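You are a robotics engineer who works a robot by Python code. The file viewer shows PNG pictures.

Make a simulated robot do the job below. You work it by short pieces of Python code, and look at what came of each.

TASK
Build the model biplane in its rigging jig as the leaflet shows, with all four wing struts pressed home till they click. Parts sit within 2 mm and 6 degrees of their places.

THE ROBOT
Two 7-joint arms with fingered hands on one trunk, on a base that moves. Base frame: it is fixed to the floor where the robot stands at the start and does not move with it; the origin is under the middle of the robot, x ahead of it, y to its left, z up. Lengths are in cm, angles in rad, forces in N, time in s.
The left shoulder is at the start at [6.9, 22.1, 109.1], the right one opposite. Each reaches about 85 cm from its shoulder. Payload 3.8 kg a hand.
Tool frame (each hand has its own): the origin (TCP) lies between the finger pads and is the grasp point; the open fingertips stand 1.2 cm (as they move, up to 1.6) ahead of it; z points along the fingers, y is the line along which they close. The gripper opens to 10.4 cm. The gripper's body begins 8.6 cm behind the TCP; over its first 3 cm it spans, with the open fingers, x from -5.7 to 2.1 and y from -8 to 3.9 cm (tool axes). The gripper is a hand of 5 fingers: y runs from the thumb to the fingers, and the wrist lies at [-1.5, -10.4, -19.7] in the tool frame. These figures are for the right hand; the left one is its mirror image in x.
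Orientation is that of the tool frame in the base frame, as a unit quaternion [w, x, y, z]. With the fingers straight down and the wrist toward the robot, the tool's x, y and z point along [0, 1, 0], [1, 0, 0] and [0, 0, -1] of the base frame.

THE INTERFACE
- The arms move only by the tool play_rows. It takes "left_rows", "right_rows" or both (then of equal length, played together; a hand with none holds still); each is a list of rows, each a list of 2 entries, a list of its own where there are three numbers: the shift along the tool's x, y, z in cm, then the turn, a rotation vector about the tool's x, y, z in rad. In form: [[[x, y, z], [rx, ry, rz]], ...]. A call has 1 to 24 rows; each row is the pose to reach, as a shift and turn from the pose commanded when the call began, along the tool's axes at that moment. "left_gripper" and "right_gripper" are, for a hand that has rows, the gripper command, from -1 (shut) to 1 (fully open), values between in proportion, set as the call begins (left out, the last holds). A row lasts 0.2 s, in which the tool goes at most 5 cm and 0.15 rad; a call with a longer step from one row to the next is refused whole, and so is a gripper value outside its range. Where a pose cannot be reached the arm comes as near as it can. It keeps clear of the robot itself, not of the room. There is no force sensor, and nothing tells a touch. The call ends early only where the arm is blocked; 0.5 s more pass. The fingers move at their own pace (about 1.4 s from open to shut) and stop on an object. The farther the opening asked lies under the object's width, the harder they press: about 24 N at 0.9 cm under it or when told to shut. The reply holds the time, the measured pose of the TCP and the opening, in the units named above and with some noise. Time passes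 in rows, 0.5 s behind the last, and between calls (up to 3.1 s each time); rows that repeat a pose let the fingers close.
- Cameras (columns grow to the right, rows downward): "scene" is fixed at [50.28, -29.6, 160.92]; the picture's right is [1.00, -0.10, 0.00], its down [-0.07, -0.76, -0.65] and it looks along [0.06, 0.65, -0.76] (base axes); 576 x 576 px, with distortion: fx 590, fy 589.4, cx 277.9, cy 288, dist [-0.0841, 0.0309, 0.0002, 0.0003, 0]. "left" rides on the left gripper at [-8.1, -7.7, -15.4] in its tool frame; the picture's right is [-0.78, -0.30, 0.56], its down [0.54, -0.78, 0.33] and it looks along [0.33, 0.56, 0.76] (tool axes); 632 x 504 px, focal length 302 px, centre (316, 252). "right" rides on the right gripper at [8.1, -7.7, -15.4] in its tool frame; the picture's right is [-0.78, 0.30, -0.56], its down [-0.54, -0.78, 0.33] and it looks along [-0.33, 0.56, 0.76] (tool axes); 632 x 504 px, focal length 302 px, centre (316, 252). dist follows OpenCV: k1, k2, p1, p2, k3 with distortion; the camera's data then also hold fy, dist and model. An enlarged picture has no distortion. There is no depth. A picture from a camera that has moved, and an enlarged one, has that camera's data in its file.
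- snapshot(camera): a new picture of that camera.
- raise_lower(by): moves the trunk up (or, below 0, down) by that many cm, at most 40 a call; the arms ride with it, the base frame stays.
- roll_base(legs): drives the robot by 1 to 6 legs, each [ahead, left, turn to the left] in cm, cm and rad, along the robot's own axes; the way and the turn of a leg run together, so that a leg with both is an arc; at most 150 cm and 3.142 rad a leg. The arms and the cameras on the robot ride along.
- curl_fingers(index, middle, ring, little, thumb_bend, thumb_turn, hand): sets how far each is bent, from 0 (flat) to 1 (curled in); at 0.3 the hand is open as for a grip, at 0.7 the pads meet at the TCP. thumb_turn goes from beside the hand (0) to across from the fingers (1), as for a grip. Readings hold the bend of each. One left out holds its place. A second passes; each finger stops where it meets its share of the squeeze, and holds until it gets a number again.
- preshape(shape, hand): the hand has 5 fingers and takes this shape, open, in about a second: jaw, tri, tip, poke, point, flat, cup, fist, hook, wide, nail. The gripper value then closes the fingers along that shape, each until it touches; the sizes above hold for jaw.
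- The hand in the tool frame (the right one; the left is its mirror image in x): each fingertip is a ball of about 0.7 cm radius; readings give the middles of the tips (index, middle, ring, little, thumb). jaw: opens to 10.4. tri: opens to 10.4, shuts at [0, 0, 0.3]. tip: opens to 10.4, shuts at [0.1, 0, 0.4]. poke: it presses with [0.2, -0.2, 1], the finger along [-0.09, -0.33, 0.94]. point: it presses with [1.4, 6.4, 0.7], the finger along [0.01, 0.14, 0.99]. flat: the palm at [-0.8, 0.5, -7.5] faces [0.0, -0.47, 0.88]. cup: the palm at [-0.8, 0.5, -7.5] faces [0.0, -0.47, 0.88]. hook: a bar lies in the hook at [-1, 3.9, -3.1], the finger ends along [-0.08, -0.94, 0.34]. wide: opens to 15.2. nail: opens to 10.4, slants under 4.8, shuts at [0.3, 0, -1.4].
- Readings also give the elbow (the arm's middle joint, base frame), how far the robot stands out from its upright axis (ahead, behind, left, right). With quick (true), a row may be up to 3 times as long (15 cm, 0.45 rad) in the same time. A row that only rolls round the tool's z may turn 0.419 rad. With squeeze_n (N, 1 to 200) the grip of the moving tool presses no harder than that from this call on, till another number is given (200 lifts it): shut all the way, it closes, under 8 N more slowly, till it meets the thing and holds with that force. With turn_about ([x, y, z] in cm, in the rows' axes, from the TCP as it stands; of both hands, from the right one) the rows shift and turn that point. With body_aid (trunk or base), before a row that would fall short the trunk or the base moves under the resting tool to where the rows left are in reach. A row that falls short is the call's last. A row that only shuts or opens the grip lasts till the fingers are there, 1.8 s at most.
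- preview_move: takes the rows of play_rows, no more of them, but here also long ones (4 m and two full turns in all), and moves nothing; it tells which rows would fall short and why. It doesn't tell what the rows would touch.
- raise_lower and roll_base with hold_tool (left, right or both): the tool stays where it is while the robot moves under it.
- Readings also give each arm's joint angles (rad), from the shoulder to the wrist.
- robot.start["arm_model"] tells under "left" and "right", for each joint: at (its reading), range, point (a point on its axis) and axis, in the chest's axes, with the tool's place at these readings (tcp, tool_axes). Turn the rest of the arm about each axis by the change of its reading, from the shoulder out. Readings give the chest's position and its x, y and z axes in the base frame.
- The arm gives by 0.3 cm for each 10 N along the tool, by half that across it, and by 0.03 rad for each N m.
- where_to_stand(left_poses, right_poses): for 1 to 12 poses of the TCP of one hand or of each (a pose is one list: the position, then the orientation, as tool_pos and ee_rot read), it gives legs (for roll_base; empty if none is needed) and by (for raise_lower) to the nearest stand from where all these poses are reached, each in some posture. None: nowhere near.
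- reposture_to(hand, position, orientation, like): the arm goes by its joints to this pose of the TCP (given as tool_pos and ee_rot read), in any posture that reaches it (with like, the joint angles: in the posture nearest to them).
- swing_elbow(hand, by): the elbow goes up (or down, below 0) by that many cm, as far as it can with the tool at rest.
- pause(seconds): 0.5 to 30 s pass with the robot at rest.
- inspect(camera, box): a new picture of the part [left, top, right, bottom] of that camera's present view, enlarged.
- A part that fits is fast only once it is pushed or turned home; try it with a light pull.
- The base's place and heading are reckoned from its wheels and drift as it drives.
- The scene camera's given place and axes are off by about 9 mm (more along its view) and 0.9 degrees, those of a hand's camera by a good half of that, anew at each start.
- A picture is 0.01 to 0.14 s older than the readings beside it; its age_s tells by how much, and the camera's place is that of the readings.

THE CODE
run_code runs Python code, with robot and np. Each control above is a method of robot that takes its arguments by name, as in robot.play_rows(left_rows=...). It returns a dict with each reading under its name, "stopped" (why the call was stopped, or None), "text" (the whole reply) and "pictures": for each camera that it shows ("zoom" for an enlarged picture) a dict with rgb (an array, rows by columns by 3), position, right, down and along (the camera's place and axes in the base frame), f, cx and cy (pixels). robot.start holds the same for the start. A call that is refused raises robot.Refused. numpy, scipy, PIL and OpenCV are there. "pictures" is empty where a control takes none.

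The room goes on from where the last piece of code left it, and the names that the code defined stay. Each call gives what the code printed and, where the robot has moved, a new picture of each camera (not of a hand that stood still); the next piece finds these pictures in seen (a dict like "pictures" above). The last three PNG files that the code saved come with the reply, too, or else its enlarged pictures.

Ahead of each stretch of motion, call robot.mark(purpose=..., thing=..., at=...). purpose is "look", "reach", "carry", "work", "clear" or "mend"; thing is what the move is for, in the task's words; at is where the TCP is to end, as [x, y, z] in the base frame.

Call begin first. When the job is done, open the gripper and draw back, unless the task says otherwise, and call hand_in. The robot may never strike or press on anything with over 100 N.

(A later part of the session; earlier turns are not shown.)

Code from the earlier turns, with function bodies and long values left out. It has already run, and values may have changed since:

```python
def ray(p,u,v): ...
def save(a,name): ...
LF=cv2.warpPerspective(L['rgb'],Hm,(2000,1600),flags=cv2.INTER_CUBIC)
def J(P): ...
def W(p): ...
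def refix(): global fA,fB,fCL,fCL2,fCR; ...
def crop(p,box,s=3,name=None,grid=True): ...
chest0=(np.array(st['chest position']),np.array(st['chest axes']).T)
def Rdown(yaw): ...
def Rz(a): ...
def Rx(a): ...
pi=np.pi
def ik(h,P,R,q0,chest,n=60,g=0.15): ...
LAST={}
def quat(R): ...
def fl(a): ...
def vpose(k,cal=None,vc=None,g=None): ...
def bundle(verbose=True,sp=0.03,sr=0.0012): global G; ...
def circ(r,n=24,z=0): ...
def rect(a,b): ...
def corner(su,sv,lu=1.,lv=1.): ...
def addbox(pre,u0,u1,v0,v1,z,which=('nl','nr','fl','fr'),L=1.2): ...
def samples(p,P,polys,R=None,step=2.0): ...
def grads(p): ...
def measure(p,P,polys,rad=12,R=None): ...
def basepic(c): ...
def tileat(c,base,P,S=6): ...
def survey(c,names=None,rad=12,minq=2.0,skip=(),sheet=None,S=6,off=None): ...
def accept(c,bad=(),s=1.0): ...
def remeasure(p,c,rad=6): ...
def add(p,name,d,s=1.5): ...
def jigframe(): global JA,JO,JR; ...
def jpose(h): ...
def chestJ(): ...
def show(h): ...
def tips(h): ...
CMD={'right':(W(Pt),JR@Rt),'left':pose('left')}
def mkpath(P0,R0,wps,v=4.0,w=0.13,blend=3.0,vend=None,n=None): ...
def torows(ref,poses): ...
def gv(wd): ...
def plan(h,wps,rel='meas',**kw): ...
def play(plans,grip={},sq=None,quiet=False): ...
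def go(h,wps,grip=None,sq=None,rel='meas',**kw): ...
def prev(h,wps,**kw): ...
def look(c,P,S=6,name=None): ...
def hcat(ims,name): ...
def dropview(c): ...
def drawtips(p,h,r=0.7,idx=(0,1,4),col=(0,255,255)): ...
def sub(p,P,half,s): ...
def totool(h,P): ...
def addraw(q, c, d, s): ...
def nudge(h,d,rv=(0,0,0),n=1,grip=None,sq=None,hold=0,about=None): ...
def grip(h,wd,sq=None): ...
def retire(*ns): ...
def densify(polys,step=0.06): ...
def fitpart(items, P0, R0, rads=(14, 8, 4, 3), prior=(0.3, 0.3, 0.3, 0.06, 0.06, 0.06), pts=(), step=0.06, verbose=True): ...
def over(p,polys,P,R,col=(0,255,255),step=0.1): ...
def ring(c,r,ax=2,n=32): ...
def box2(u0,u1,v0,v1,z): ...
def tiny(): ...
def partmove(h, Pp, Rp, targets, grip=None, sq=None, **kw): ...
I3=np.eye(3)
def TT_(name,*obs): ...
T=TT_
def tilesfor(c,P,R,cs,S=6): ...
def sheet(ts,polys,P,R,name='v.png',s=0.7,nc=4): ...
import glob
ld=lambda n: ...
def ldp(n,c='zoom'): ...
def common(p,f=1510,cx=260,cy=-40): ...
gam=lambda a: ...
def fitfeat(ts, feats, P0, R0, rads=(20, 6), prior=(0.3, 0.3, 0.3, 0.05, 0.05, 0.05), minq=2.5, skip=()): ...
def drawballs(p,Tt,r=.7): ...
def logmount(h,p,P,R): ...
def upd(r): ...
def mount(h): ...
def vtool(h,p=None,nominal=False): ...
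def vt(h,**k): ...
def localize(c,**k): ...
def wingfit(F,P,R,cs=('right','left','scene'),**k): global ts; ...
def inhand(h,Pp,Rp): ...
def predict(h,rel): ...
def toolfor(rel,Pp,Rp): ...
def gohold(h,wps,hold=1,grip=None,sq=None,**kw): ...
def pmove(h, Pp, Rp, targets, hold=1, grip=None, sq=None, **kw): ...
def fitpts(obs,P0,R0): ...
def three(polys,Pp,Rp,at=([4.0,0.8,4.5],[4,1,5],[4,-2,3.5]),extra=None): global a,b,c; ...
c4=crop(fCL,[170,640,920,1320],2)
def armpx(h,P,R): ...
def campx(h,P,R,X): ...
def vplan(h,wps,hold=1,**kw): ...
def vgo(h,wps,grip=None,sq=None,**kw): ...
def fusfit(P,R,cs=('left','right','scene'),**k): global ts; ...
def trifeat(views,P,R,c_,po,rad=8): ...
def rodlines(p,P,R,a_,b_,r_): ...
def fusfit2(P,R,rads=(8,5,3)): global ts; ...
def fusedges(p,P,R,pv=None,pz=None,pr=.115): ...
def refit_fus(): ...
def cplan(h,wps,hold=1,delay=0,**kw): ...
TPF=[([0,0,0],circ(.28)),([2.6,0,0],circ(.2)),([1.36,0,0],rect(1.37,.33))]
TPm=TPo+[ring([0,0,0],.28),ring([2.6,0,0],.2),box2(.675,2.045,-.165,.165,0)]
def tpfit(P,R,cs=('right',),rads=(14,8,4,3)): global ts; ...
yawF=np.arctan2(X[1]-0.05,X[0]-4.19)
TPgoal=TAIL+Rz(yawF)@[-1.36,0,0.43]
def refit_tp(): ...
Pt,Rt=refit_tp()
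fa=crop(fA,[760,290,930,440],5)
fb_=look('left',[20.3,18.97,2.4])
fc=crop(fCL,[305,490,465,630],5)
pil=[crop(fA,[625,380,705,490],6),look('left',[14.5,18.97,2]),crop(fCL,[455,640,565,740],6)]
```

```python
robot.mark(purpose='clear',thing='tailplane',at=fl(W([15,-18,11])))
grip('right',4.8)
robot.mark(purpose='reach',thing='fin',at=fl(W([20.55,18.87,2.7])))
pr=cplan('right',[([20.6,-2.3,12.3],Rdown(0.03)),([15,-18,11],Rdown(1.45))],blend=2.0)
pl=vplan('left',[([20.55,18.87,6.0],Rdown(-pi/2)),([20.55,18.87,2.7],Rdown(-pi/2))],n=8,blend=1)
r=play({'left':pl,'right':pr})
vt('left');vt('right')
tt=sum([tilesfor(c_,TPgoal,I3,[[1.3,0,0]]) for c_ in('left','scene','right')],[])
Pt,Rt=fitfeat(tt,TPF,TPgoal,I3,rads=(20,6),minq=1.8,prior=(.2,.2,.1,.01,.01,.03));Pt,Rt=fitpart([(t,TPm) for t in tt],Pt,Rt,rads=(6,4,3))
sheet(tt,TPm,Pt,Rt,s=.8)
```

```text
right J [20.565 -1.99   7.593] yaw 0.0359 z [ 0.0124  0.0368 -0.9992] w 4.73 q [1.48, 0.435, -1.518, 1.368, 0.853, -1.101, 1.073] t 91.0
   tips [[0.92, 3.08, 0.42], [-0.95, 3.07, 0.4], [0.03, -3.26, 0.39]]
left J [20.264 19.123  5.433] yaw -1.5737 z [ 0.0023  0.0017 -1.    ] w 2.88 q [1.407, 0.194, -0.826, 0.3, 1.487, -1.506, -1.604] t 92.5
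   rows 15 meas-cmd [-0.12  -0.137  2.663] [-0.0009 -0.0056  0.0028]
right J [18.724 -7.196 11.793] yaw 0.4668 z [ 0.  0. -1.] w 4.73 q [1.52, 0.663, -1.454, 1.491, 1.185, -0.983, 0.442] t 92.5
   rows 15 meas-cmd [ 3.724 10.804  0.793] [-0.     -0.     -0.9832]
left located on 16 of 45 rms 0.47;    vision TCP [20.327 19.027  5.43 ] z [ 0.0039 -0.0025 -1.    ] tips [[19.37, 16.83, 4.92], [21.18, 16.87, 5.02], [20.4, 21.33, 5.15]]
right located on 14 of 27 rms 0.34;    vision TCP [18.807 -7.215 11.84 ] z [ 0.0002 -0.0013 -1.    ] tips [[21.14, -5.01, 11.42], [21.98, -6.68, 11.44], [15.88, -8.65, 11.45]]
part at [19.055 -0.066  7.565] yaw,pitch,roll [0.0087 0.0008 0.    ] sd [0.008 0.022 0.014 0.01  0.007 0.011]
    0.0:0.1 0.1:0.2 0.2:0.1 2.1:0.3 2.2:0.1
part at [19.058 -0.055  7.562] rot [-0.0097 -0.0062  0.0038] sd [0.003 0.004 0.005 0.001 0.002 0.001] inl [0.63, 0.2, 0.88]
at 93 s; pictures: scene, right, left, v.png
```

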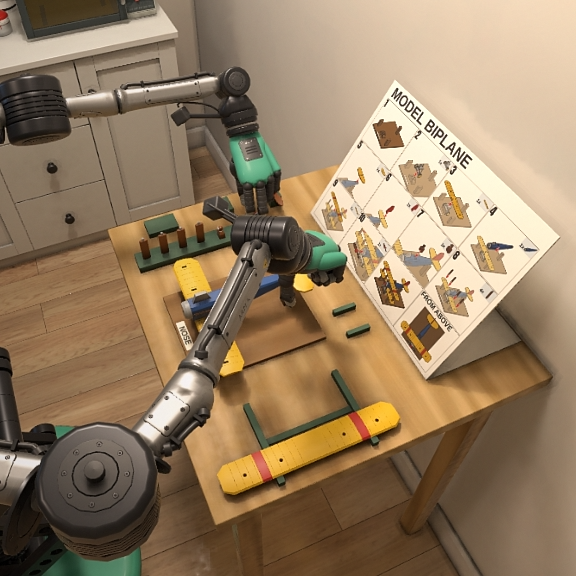

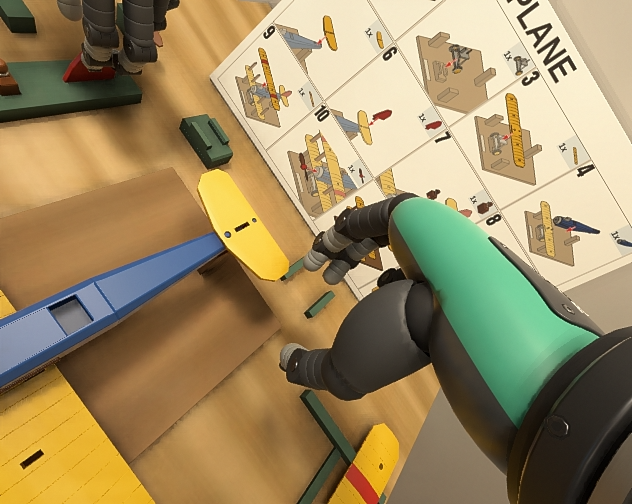

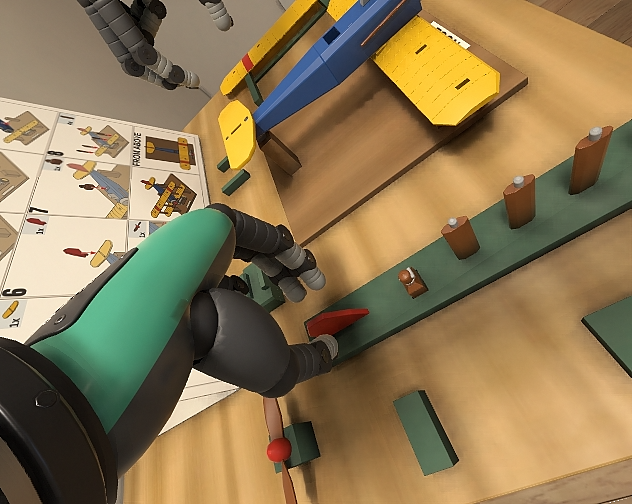

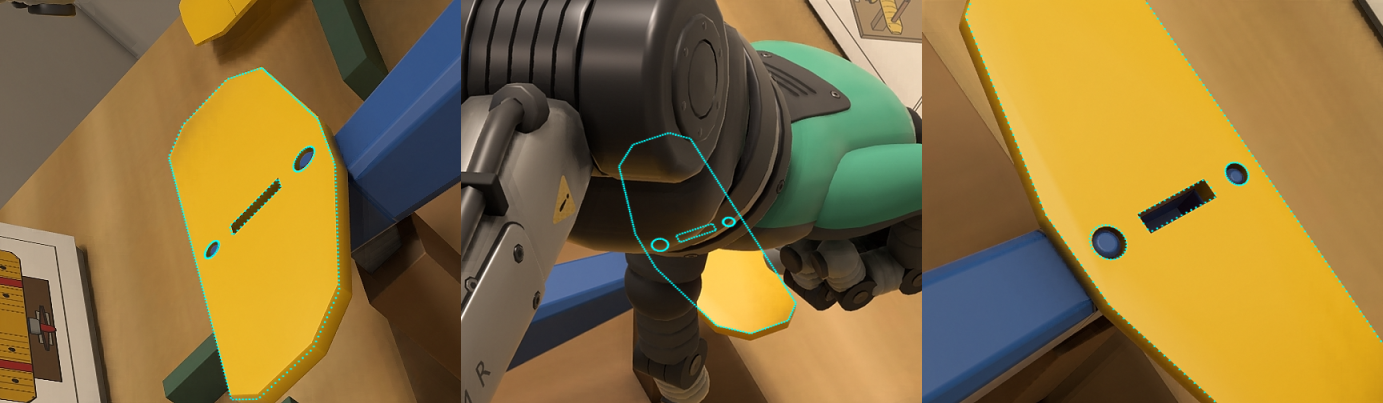

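```python
print(r['text'][:330])
def resync(h):
    P,R=vtool(h);CMD[h]=(W(P),JR@R)
_play=play
def play(plans,grip={},sq=None,quiet=False):
    r=_play(plans,grip,sq,quiet);t=r['text']
    if not t.startswith('clock'): print('NOTE:',t.split('clock:')[0][:400])
    return r
for dz,ch in((0,chestJ()),(-8,(J([-0.96,15.54,0])+Rz(0.328-JA)@chest0[0],Rz(0.328-JA)@chest0[1]))):
    out=[]
    for n,P,R in[('fin',[20.5,18.9,2.7],Rdown(-pi/2)),('fin2',[21,0,9.7],Rdown(-pi/2)),('pilot',[14.5,18.9,1.6],Rdown(-pi/2)),('st',[0,18.9,4],Rdown(-pi/2)),('st2',[4.6,-10.4,8],Rdown(-pi/2)),('prop',[27.9,25,2.8],Rdown(0))]:
        q,e,m,el=ik('left',np.array(P,float),R,LAST['left_joint angles'],ch,g=.05);out.append(f"{n}:{e:.1f} J4 {q[3]:.2f} m{m.argmin()+1} {m.min():.2f}")
    print(dz,ch[0].round(1),out)
robot.mark(purpose='reach',thing='fin',at=fl(W([20.55,18.87,2.7])))
r=upd(robot.raise_lower(by=-8,hold_tool='both'));print(r['text'][:200]);show('left');show('right');print(chestJ())
vt('left');vt('right');resync('left');resync('right');tiny()
```

```text
clock: 92.5
left_tool_pos: [54.15, 51.5, 88.17]
left_ee_rot: [-0.001, 0.988, 0.157, 0.001]
left_grip_width: 2.88
left_shape: tri
left_bend: [0.58, 0.59, 0.95, 0.96, 0.58, 1.0]
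left_fingertips: [[-0.95, 2.2, 0.51], [0.86, 2.15, 0.42], [2.48, -0.7, -5.52], [3.59, -0.85, -6.26], [0.06, -2.3, 0.28]]
left_joint angles: [1.407, 0.194,
0 [-43.1   1.9  35.6] ['fin:0.8 J4 0.43 m4 0.40', 'fin2:1.7 J4 0.44 m2 0.36', 'pilot:0.0 J4 0.99 m6 0.59', 'st:0.0 J4 1.82 m4 0.69', 'st2:0.0 J4 1.36 m2 0.55', 'prop:0.0 J4 0.91 m2 0.84']
-8 [-40.2   2.2  27.1] ['fin:0.0 J4 0.85 m6 0.45', 'fin2:0.0 J4 0.63 m2 0.43', 'pilot:0.0 J4 1.30 m6 0.51', 'st:0.0 J4 2.00 m4 0.51', 'st2:0.0 J4 1.52 m2 0.58', 'prop:0.0 J4 1.22 m6 0.80']
clock: 94.5
left_tool_pos: [54.15, 51.54, 88.24]
left_ee_rot: [-0.002, 0.988, 0.157, 0.002]
left_grip_width: 2.88
left_shape: tri
left_bend: [0.58, 0.59, 0.95, 0.96, 0.58, 1.0]
left_fingertips: [[-0.9
left J [20.276 19.161  5.503] yaw -1.5737 z [ 0.0046  0.0033 -1.    ] w 2.88 q [1.436, 0.436, -0.815, 0.881, 1.559, -1.616, -1.25] t 94.5
right J [18.768 -7.221 11.963] yaw 0.4649 z [-0.0013 -0.0015 -1.    ] w 4.73 q [1.716, 0.719, -1.353, 1.621, 1.253, -1.169, 0.475] t 94.5
(array([-40.2929,   2.1534,  27.3927]), array([[ 0.9792, -0.0109,  0.2029],
       [ 0.0107,  1.    ,  0.0023],
       [-0.2029,  0.    ,  0.9792]]))
left located on 16 of 45 rms 0.41;    vision TCP [20.276 19.13   5.553] z [ 0.0043 -0.0008 -1.    ] tips [[19.32, 16.93, 5.04], [21.13, 16.98, 5.14], [20.34, 21.43, 5.27]]
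right located on 13 of 27 rms 0.31;    vision TCP [18.81  -7.213 11.93 ] z [ 0.0001 -0.0008 -1.    ] tips [[21.15, -5.01, 11.51], [21.98, -6.69, 11.53], [15.88, -8.64, 11.54]]
at 94 s; pictures: scene, t.png
```

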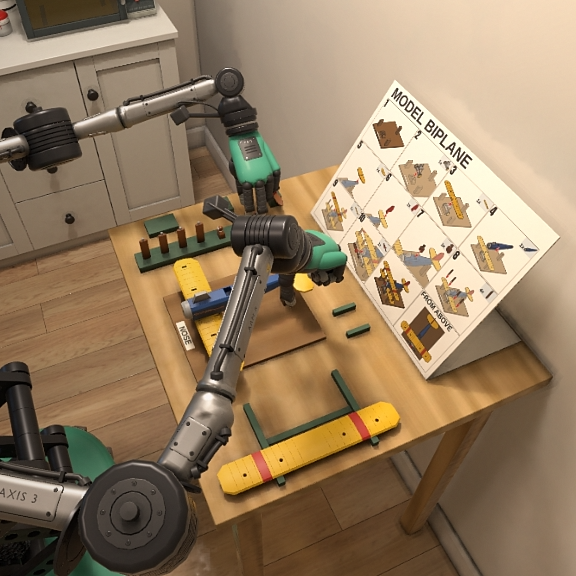

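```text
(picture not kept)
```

```python
print(set(r.keys())-set(robot.start.keys()),r['text'][-200:])
def play(plans,grip={},sq=None,quiet=False):
    r=_play(plans,grip,sq,quiet);ex=[l for l in r['text'].split('\n') if l.split(':')[0] not in robot.start]
    if ex: print('NOTE:',ex)
    return r
prev('left',[([21,0,9.7],Rdown(-pi/2))])
pr=cplan('right',[([15,-18,11],Rdown(1.45))])
pl=vplan('left',[([20.55,18.87,2.7],Rdown(-pi/2))],n=6)
r=play({'left':pl,'right':pr})
vt('left');vt('right')
def finpoly(s): return np.array([[-1.63,s,0.02],[-.95,s,1.52],[.33,s,3.4],[1.69,s,3.4],[2.58,s,2.0],[2.31,s,0.0],[-1.63,s,0.0]])
def finedges(p,P,R):
    s=np.sign(((J(p['position'])-P)@R)[1]);return [finpoly(s*.2),finpoly(-s*.2)[:4]]
Pn,Rn=np.array([19.95,18.99,.59]),I3
tt=[look('left',[20.3,19,2.3],S=4.5),fA,fCL]
Pn,Rn=fitpart([(t,finedges(t,Pn,Rn)) for t in tt],Pn,Rn,rads=(8,4,3));save(over(tt[0],finedges(tt[0],Pn,Rn),Pn,Rn),'v.png')
```

```text
set() x, y, heading: [-0.97, 15.54, 0.329]
stands out: [69.9, 36.1, 39.9, 46.5]
chest position: [1.94, 16.44, 110.13]
chest axes: [[0.9267, 0.3164, -0.2029], [-0.3231, 0.9464, 0.0], [0.192, 0.0656, 0.9792]]
7 every row is in reach
left fingertips at the last pose, as now bent (base frame): [[60.7, 31.2, 91.9], [62.4, 31.7, 91.9], [63.0, 35.0, 97.8], [64.0, 35.4, 98.5], [60.1, 35.7, 92.0]]
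left J [20.517 18.966  2.433] yaw -1.5757 z [-0.0073  0.0052 -1.    ] w 2.88 q [1.41, 0.407, -0.824, 0.822, 1.539, -1.583, -1.297] t 96.8
   rows 11 meas-cmd [-0.033  0.096 -0.267] [ 0.0052  0.0073 -0.0049]
right J [ 15.085 -17.831  10.783] yaw 1.455 z [-0.0007  0.0063 -1.    ] w 4.73 q [1.566, 0.85, -1.131, 1.347, 1.908, -1.442, -0.97] t 96.8
   rows 11 meas-cmd [ 0.085  0.169 -0.217] [0.0063 0.0006 0.005 ]
NOTE: ["left joints allow a turn about the tool's z of: [0.175, -3.491]", "right joints allow a turn about the tool's z of: [4.014, -1.047]"]
left located on 10 of 39 rms 0.68;    vision TCP [20.598 18.914  2.492] z [-0.004  0.003 -1.   ] tips [[19.64, 16.72, 1.98], [21.45, 16.76, 2.06], [20.66, 21.21, 2.22]]
right located on 23 of 52 rms 0.68;    vision TCP [ 14.951 -17.914  10.839] z [ 0.0013  0.0061 -1.    ] tips [[14.41, -14.74, 10.44], [16.26, -14.98, 10.46], [14.53, -21.15, 10.43]]
part at [19.942 19.     0.616] rot [-0.0016  0.0042 -0.0006] sd [0.007 0.003 0.005 0.002 0.004 0.002] inl [0.74, 0.79, 0.98]
at 97 s; pictures: scene, right, left, v.png
```

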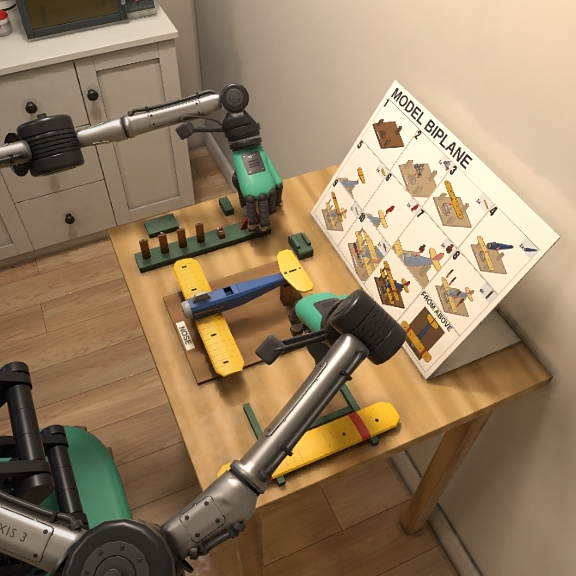

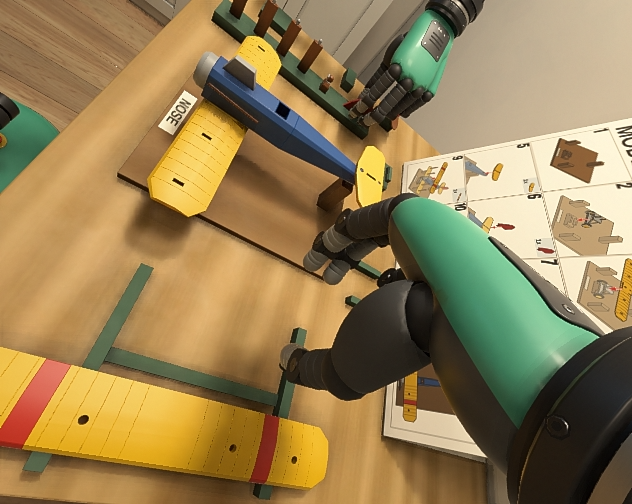

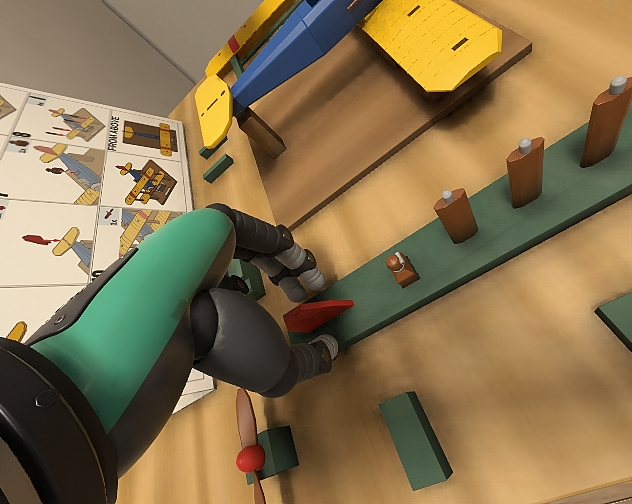

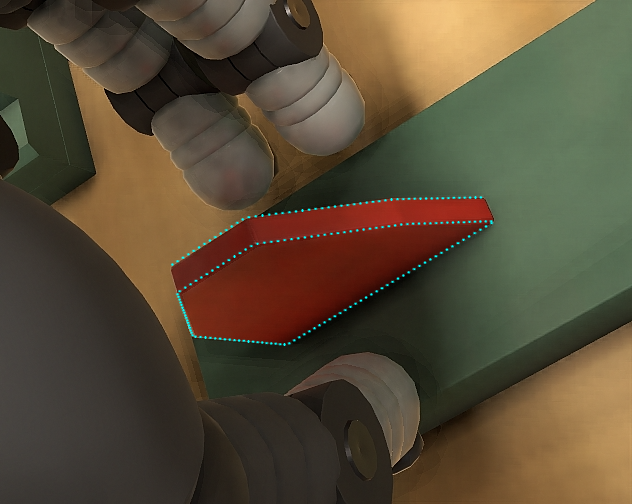

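```python
def play(plans,grip={},sq=None,quiet=False):
    r=_play(plans,grip,sq,quiet);ex=[l for l in r['text'].split('\n') if l.split(':')[0] not in robot.start and 'joints allow' not in l]
    if ex: print('NOTE:',ex)
    return r
grip('left',0,6)
robot.mark(purpose='carry',thing='fin',at=fl(W([21.05,-0.15,9.5])))
SLOT=Pt+Rt@[1.36,0,0];print(SLOT)
r=gohold('left',[([20.55,18.87,12.2],Rdown(-pi/2)),([21.05,-0.15,12.2],Rdown(-pi/2)),([21.05,-0.15,11.2],Rdown(-pi/2))],v=3.0,blend=2.0)
P,R=vt('left');localize('right');print(LAST['left_fingertips'])
Pn=P+[-0.65,0.1,-1.88]
tt=[look('left',Pn+[.3,0,1.2],S=5),look('right',Pn+[.3,0,1]),look('scene',Pn+[.3,0,1])]
hcat([over({**t,'rgb':gam(t['rgb'])},finedges(t,Pn,I3),Pn,I3) for t in tt],'v.png')
```

```text
left J [20.511 18.884  2.573] yaw -1.5757 z [-0.0073  0.0052 -1.    ] w 0.0 q [1.41, 0.407, -0.824, 0.822, 1.539, -1.583, -1.295] t 98.7
   tips [[-0.88, 0.44, 0.52], [0.84, 0.57, 0.49], [0.0, -0.97, 0.31]]
[20.4184 -0.0497  7.5702]
left J [21.143 -0.17  11.013] yaw -1.5758 z [-0.0089  0.0075 -0.9999] w 0.0 q [1.649, -0.002, -0.888, 0.592, 1.487, -1.52, -1.061] t 101.3
   rows 12 meas-cmd [ 0.093 -0.02  -0.187] [ 0.0075  0.0089 -0.0049]
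left located on 14 of 33 rms 0.36;    vision TCP [21.022 -0.197 11.074] z [-0.0078  0.0052 -1.    ] tips [[20.1, -0.58, 10.71], [21.86, -0.77, 10.57], [21.02, 0.78, 10.77]]
right located on 23 of 51 rms 0.59; [[-0.92, 0.39, 0.37], [0.84, 0.57, 0.49], [2.57, -0.48, -6.48], [3.72, -0.58, -7.09], [0.0, -0.97, 0.31]]
at 101 s; pictures: scene, left, v.png
```

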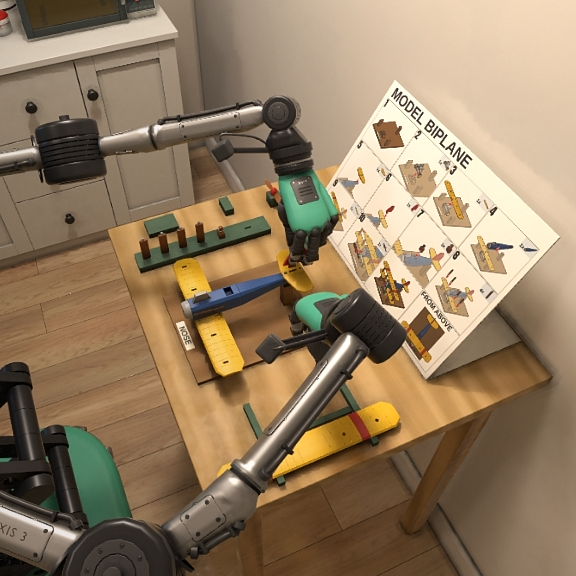

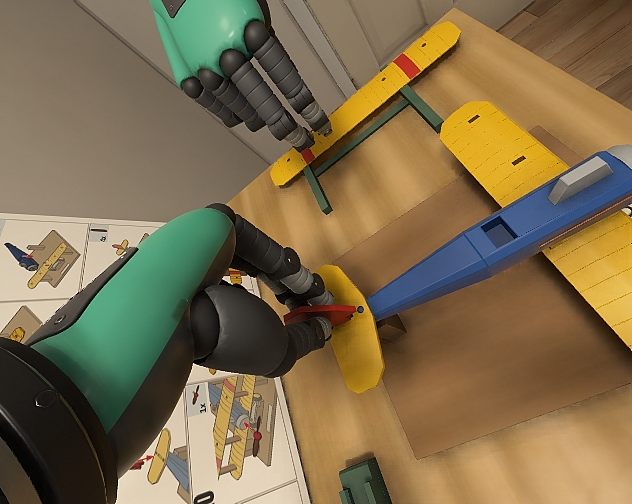

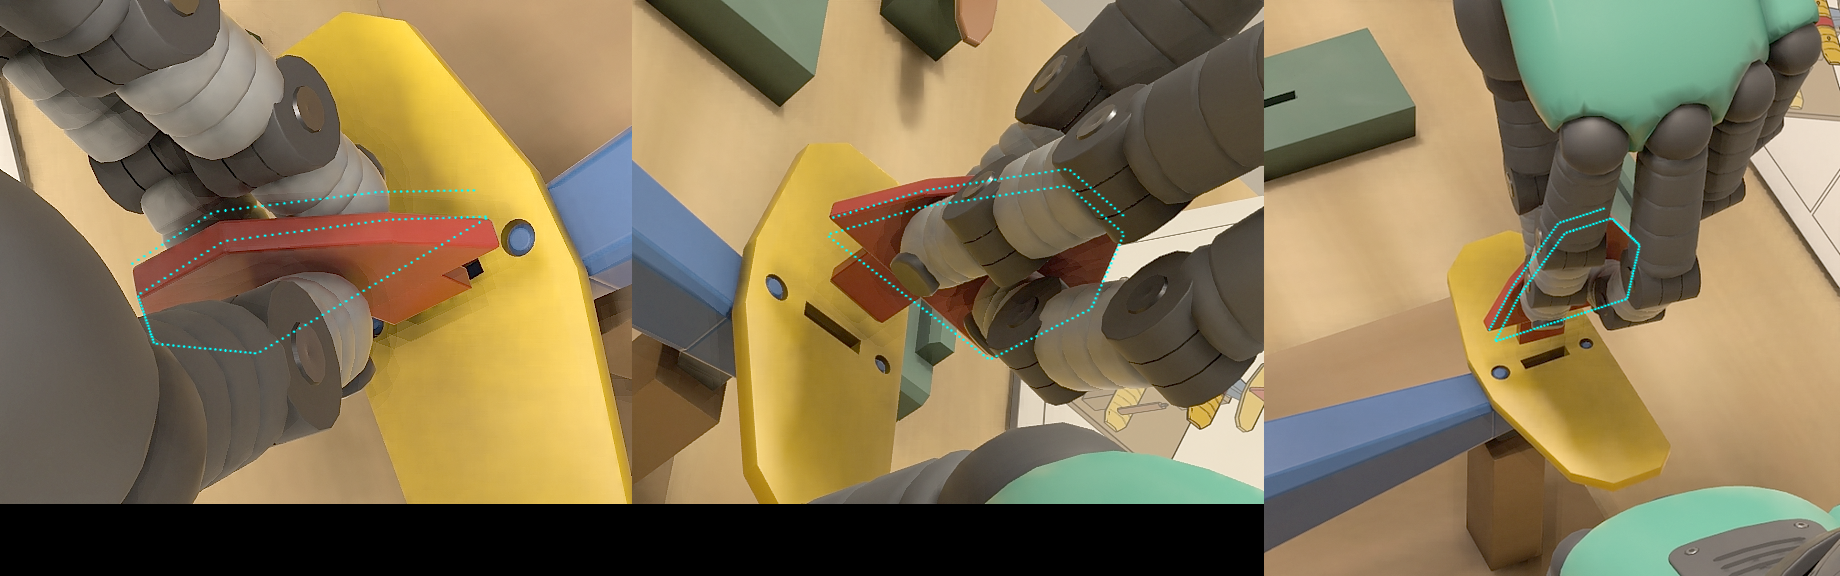

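```python
Pn,Rn=fitpts([(tt[0],[-1.63,.2,0.02],(499,244)),(tt[0],[-1.63,-.2,0.02],(491,219)),(tt[0],[.33,.2,3.4],(226,240)),(tt[0],[.33,-.2,3.4],(219,222)),(tt[0],[1.69,.2,3.4],(138,290)),(tt[1],[-1.63,-.2,0.02],(833-632,219)),(tt[1],[-1.63,.2,0.02],(831-632,203)),(tt[1],[2.31,-.2,0],(987-632,356)),(tt[2],[-1.63,-.2,0.02],(1490-1264,330))],Pn,I3)
Pn,Rn=fitpart([(t,finedges(t,Pn,Rn)) for t in tt],Pn,Rn,rads=(5,4,3))
def onplane(p,uv,P,R,ax,val):
    o=(J(p['position'])-P)@R;d=ray(p,*uv)@JR@R;return o+d*(val-o[ax])/d[ax]
for t,uv,s in((tt[0],(471,287),.13),(tt[0],(390,321),.13),(tt[1],(831-632,279),-.13),(tt[1],(884-632,322),-.13),(tt[2],(1520-1264,343),-.13),(tt[2],(1563-1264,330),-.13)): print(onplane(t,uv,Pn,Rn,1,s).round(2))
hcat([over(crop({**t,'rgb':gam(t['rgb'])},b_,2),finedges(t,Pn,Rn),Pn,Rn) for t,b_ in zip(tt,([280,150,560,380],[150,150,400,380],[190,230,400,420]))],'v.png')
```

```text
pts fit [20.386  0.194  9.161] [-0.078 -0.002  0.061] res 6.7
part at [20.377  0.2    9.185] rot [ 0.0454  0.0054 -0.0747] sd [0.005 0.007 0.005 0.003 0.003 0.004] inl [0.57, 0.49, 0.56]
[-0.63  0.13 -1.04]
[ 0.63  0.13 -0.89]
[-0.64 -0.13 -0.98]
[ 0.65 -0.13 -0.95]
[-0.63 -0.13 -0.97]
[ 0.61 -0.13 -0.88]
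at 101 s; pictures: v.png
```

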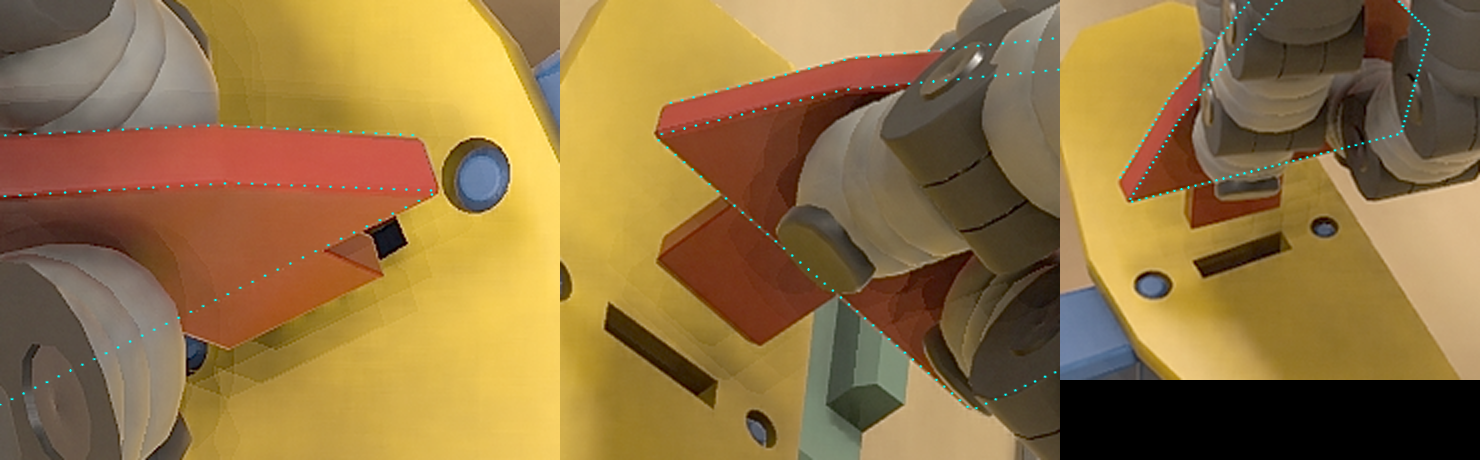

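```python
def finedges(p,P,R):
    s=np.sign(((J(p['position'])-P)@R)[1]);tb=s*.13
    return [finpoly(s*.2),finpoly(-s*.2)[:4],np.array([[-.635,tb,-.2],[-.635,tb,-.96],[.635,tb,-.96],[.635,tb,-.2]])]
Pn,Rn=fitpart([(t,finedges(t,Pn,Rn)) for t in tt],Pn,Rn,rads=(5,4,3))
def refit(h,rel,edges,at,rads=(14,8,4,3),cams=('left','right','scene'),half=130,**k):
    global tt
    vt(h);localize('right' if h=='left' else 'left');P,R=predict(h,rel)
    tt=[look(c_,P+R@np.array(at,float),S=5 if c_==h else 6) for c_ in cams]
    P,R=fitpart([(t,edges(t,P,R)) for t in tt],P,R,rads=rads,**{'prior':(.15,.15,.15,.04,.04,.04),**k})
    ims=[]
    for t,c_ in zip(tt,cams):
        q=sub({**t,'rgb':gam(t['rgb'])},P+R@np.array(at,float),*{h:(230,1),'scene':(77,3)}.get(c_,(115,2)));ims.append(over(q,edges(t,P,R),P,R))
    hcat(ims,'v.png');return P,R
rel=inhand('left',Pn,Rn);Rs=Rz(0.003)
r=pmove('left',Pn,Rn,[(SLOT+[0,0,1.12],Rs)],n=3,hold=2)
Pn,Rn=refit('left',rel,finedges,[0,0,0.3]);print('tab bottom - slot',(Pn+Rn@[0,0,-.96]-SLOT).round(3))
```

```text
part at [20.369  0.226  9.173] rot [ 0.0565  0.0111 -0.0655] sd [0.005 0.004 0.004 0.002 0.003 0.003] inl [0.64, 0.42, 0.51]
left J [21.056 -0.436 10.603] yaw -1.5044 z [ 0.0054 -0.0531 -0.9986] w 0.0 q [1.574, 0.072, -0.864, 0.747, 1.485, -1.454, -0.965] t 102.4
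   rows 5 meas-cmd [-0.05  -0.162 -0.142] [ 0.0035  0.0075 -0.0019]
left located on 12 of 29 rms 0.5;    vision TCP [21.145 -0.364 10.56 ] z [ 0.0059 -0.0555 -0.9984] tips [[20.25, -0.83, 10.21], [22.02, -0.91, 10.1], [21.08, 0.58, 10.2]]
right located on 21 of 51 rms 0.47; part at [20.494 -0.085  8.636] rot [ 0.0069 -0.0021  0.0015] sd [0.005 0.004 0.004 0.002 0.003 0.003] inl [0.65, 0.44, 0.46]
tab bottom - slot [ 0.078 -0.028  0.106]
at 102 s; pictures: scene, left, v.png
```

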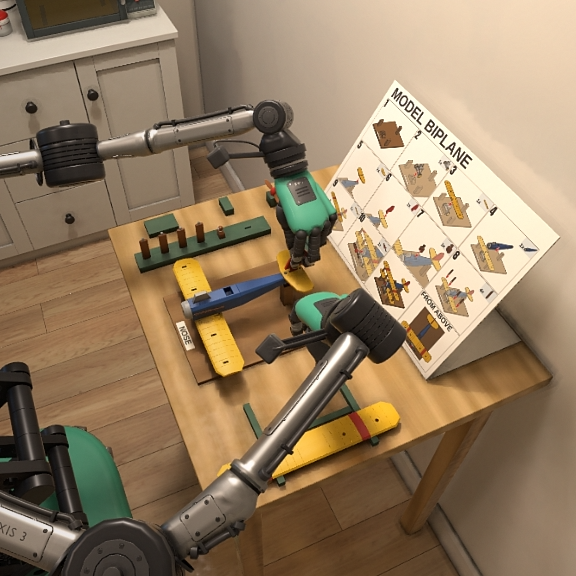

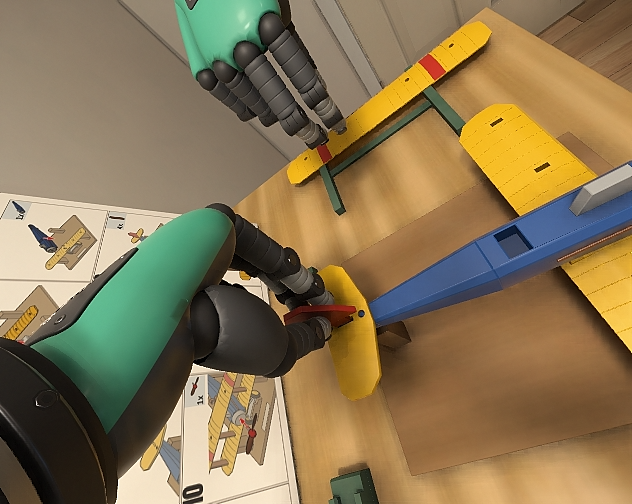

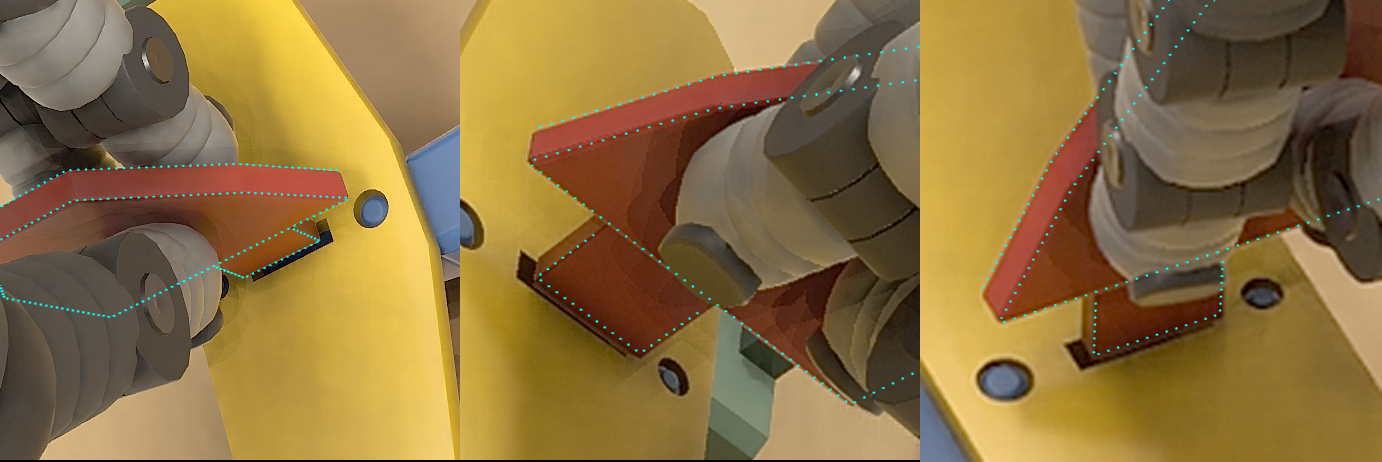

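```python
rel=inhand('left',Pn,Rn)
r=pmove('left',Pn,Rn,[(SLOT+[0,0,1.06],Rs),(SLOT+[0,0,0.6],Rs)],v=0.17,blend=0.03,hold=1)
Pn,Rn=refit('left',rel,finedges,[0,0,0.3],rads=(20,12,6,3));print('origin - slot',(Pn-SLOT).round(3))
```

```text
left J [21.213 -0.246 10.023] yaw -1.5024 z [ 0.0029 -0.0568 -0.9984] w 0.0 q [1.562, 0.077, -0.862, 0.756, 1.484, -1.449, -0.965] t 103.8
   rows 6 meas-cmd [ 0.176 -0.02  -0.256] [ 0.0066  0.008  -0.0015]
left located on 12 of 29 rms 0.52;    vision TCP [21.119 -0.275 10.118] z [ 0.0038 -0.0587 -0.9983] tips [[20.23, -0.75, 9.77], [22.0, -0.81, 9.66], [21.05, 0.67, 9.75]]
right located on 21 of 51 rms 0.52; part at [20.46  -0.043  8.189] rot [-0.0252  0.0023  0.0137] sd [0.005 0.005 0.005 0.002 0.003 0.003] inl [0.64, 0.46, 0.53]
origin - slot [0.041 0.007 0.619]
at 104 s; pictures: scene, left, v.png
```

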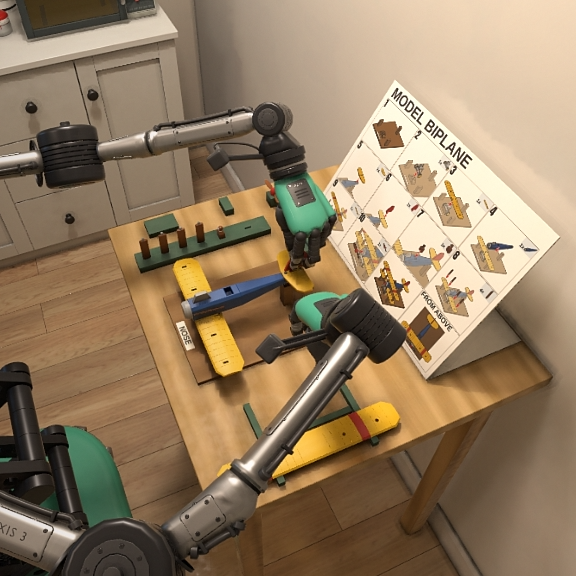

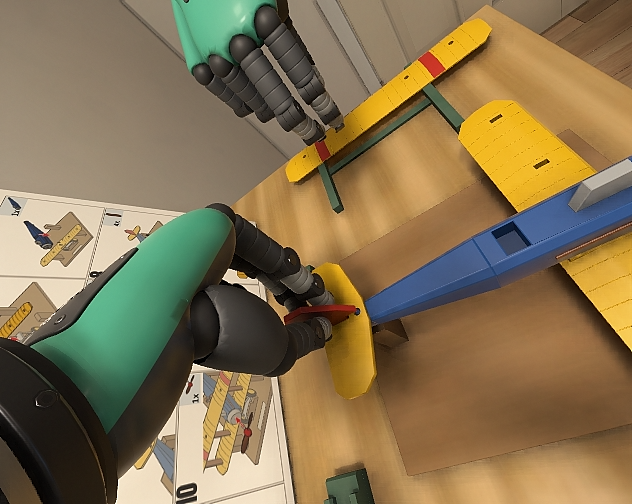

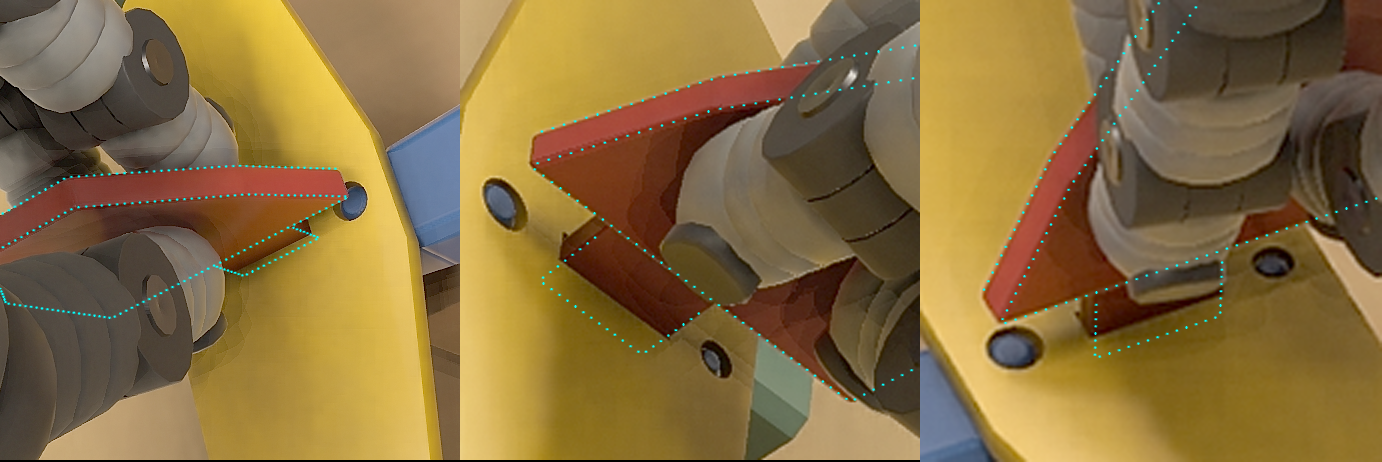

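```python
rel=inhand('left',Pn,Rn)
r=pmove('left',Pn,Rn,[([20.43,-0.035,SLOT[2]-0.12],Rx(-.01))],n=4,hold=1)
fe=lambda p,P,R:finedges(p,P,R)[:2]
Pn,Rn=refit('left',rel,fe,[0,0,0.6],rads=(20,12,6,3));print('origin - slot',(Pn-SLOT).round(3))
```

```text
left J [21.118 -0.246  9.493] yaw -1.5147 z [ 0.0106 -0.0417 -0.9991] w 0.0 q [1.557, 0.07, -0.871, 0.75, 1.473, -1.443, -0.979] t 104.9
   rows 5 meas-cmd [ 0.113  0.014 -0.045] [0.0065 0.0021 0.0003]
left located on 12 of 28 rms 0.55;    vision TCP [21.1   -0.341  9.5  ] z [ 0.0108 -0.0469 -0.9988] tips [[20.21, -0.8, 9.14], [21.98, -0.88, 9.04], [21.05, 0.61, 9.14]]
right located on 21 of 51 rms 0.5; part at [20.456 -0.065  7.599] rot [0.0007 0.0065 0.0082] sd [0.006 0.005 0.005 0.003 0.004 0.003] inl [0.68, 0.46, 0.47]
origin - slot [ 0.038 -0.015  0.029]
at 105 s; pictures: scene, left, v.png
```

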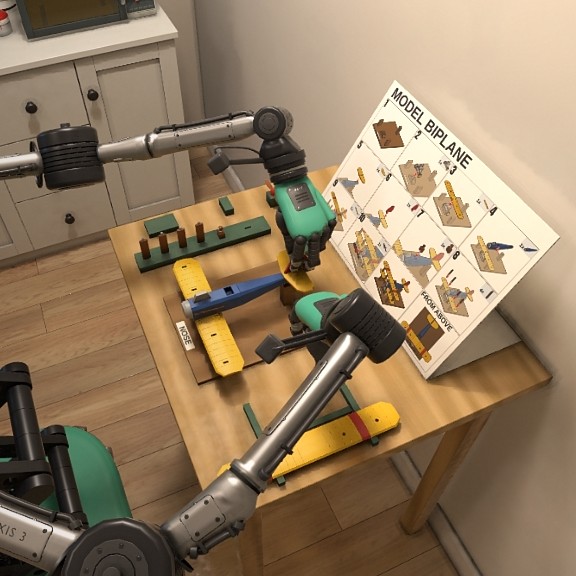

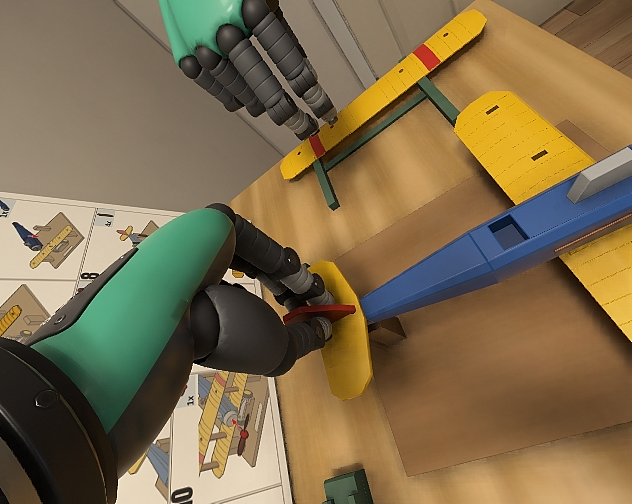

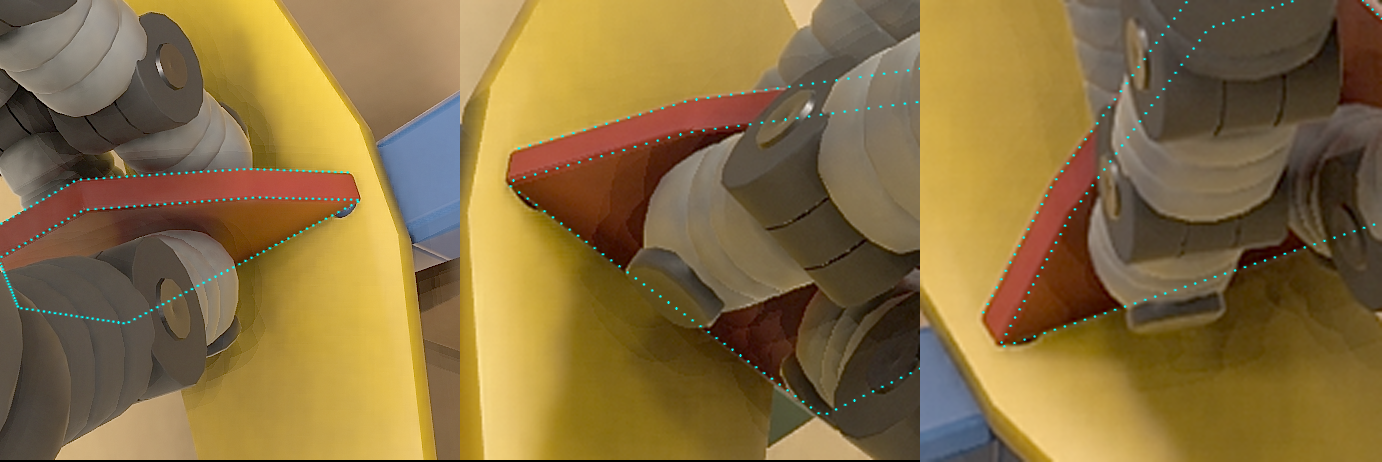

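```python
p0,p1,p2=pil;o1,o2=480,1112
T('body nl',p0,(88,243),p2,(1350-o2,472),p1,(887-o1,296));T('nr',p0,(192,431),p2,(1557-o2,241),p1,(821-o1,184));T('fr',p0,(386,372),p2,(1427-o2,95),p1,(743-o1,228));T('fl',p2,(1216-o2,326),p1,(807-o1,339));print()
T('neck nr',p0,(213,326),p2,(1452-o2,234));T('hole nl',p0,(84,361),p2,(1442-o2,533),p1,(914-o1,314));T('nr',p0,(198,576),p2,(1669-o2,279));T('fr',p0,(416,510),p2,(1521-o2,115));T('head top',p0,(222,105),p2,(1257-o2,225),p1,(778-o1,235));print()
print('pit floor',onplane(c4,(481,822),np.array([3.025,26.99,.36]),I3,0,5.62))
st=[crop(fA,[490,355,580,505],5),crop(fCL,[765,1030,905,1125],6),ldp(402)]
fs=sorted(glob.glob('pics/*_left.json'));
hcat([st[0],st[1]],'v.png')
lf=crop({'rgb':LF,'f':1,'cx':0,'cy':0},[1340,640,1470,740],4)['rgb'];lg=crop({'rgb':LF,'f':1,'cx':0,'cy':0},[1830,640,1960,745],4)['rgb'];lh=crop({'rgb':LF,'f':1,'cx':0,'cy':0},[860,1110,995,1210],4)['rgb']
hcat([lf,lg,lh],'l.png')
```

```text
body nl [13.9  19.78  1.54] e 0.02; nr [13.89 18.21  1.58] e 0.02; fr [14.97 18.22  1.57] e 0.01; fl [14.97 19.8   1.61] e 0.02; 
neck nr [14.14 18.5   1.98] e 0.0; hole nl [13.82 19.86  0.6 ] e 0.01; nr [13.82 18.13  0.6 ] e 0.0; fr [15.04 18.12  0.62] e 0.0; head top [14.44 18.99  2.99] e 0.02; 
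pit floor [5.62   0.8055 1.8135]
at 105 s; pictures: v.png, l.png
```

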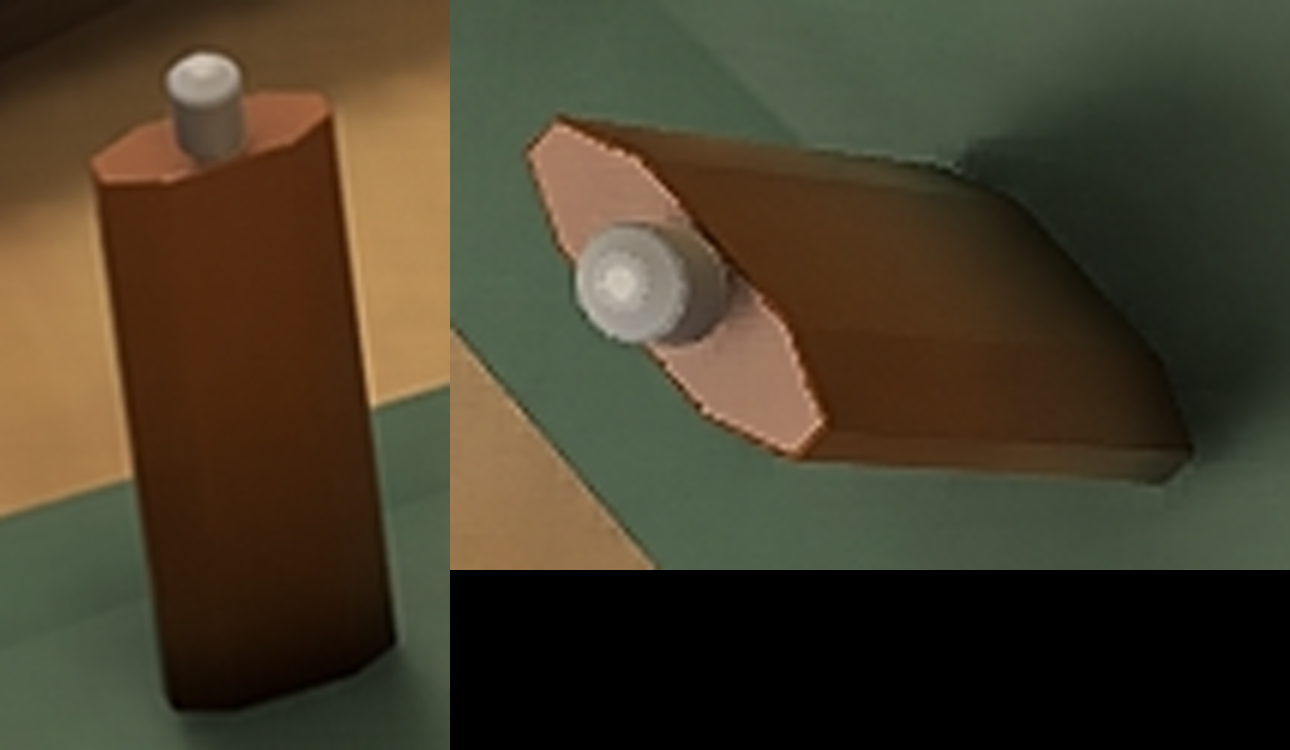

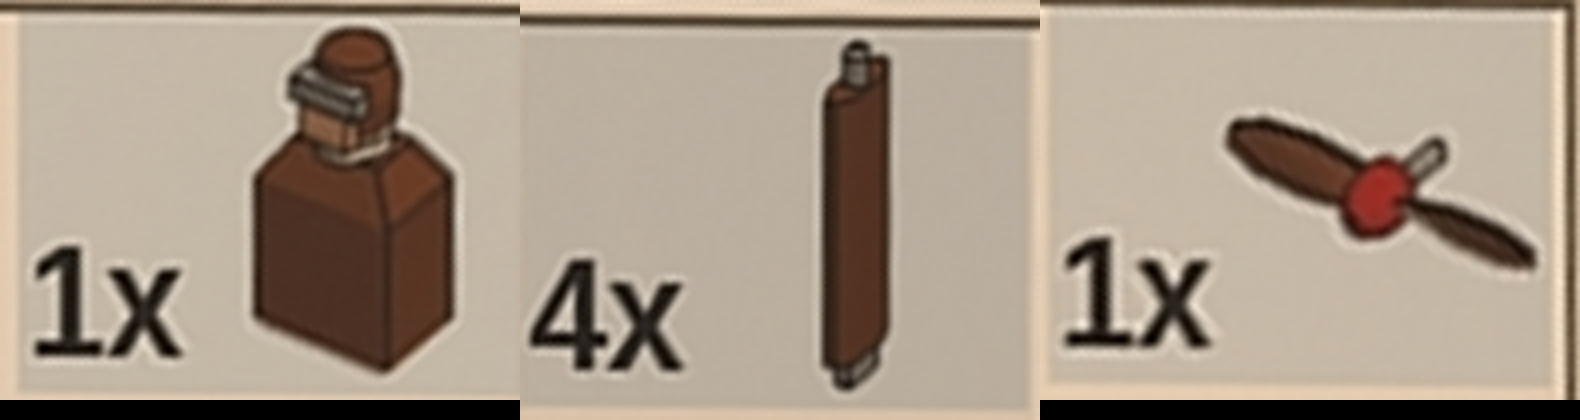

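```python
robot.mark(purpose='clear',thing='fin',at=fl(W([20.5,0,13])))
grip('left',2.6)
robot.mark(purpose='reach',thing='pilot',at=fl(W([14.45,18.9,1.8])))
r=gohold('left',[([21.0,-0.3,14.6],Rdown(-pi/2)),([14.45,18.9,12],Rdown(-pi/2)),([14.45,18.9,8.5],Rdown(-pi/2))],blend=2.0,hold=0)
upd(robot.preshape(shape='tip',hand='left'))
r=gohold('left',[([14.45,18.9,4.2],Rdown(-pi/2))],grip=2.9,n=6)
P,R=vt('left');print(LAST['left_fingertips'])
localize('right')
tt=[look(c_,[20.6,0,8.8]) for c_ in('left','right','scene')]
Pn,Rn=fitpart([(t,fe(t,Pn,Rn)) for t in tt],Pn,Rn,rads=(8,4,3))
hcat([look('left',[14.45,19,2.5],S=4),over(tt[2],fe(tt[2],Pn,Rn),Pn,Rn)],'v.png')
```

```text
left J [20.967 -0.322  9.323] yaw -1.5147 z [ 0.0087 -0.0415 -0.9991] w 2.58 q [1.553, 0.073, -0.871, 0.759, 1.471, -1.443, -0.974] t 106.6
   tips [[-0.82, 2.06, 0.37], [0.88, 1.92, 0.38], [0.07, -2.2, 0.26]]
left J [14.402 18.811  8.463] yaw -1.5715 z [-0.0073  0.0052 -1.    ] w 2.5 q [1.319, 0.602, -0.735, 1.304, 1.606, -1.66, -1.007] t 109.5
   rows 9 meas-cmd [-0.048 -0.089 -0.037] [ 0.0052  0.0073 -0.0007]
left J [14.367 18.96   4.013] yaw -1.5715 z [-0.0073  0.0052 -1.    ] w 2.94 q [1.253, 0.621, -0.768, 1.307, 1.6, -1.585, -1.059] t 112.3
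   rows 7 meas-cmd [-0.083  0.06  -0.187] [ 0.0052  0.0073 -0.0007]
left located on 13 of 51 rms 0.44;    vision TCP [14.446 18.884  4.101] z [-0.0087  0.0016 -1.    ] tips [[14.32, 17.16, 3.78], [15.36, 19.26, 8.96], [14.45, 20.96, 3.89]]
[[-0.12, 1.72, 0.32], [0.87, -0.38, -4.87], [2.45, -0.7, -5.62], [3.61, -0.78, -6.31], [0.0, -2.08, 0.21]]
right located on 20 of 51 rms 0.57; part at [20.503 -0.031  7.563] rot [ 0.0027  0.0082 -0.0211] sd [0.005 0.006 0.004 0.003 0.003 0.003] inl [0.57, 0.77, 0.94]
at 112 s; pictures: scene, left, v.png
```

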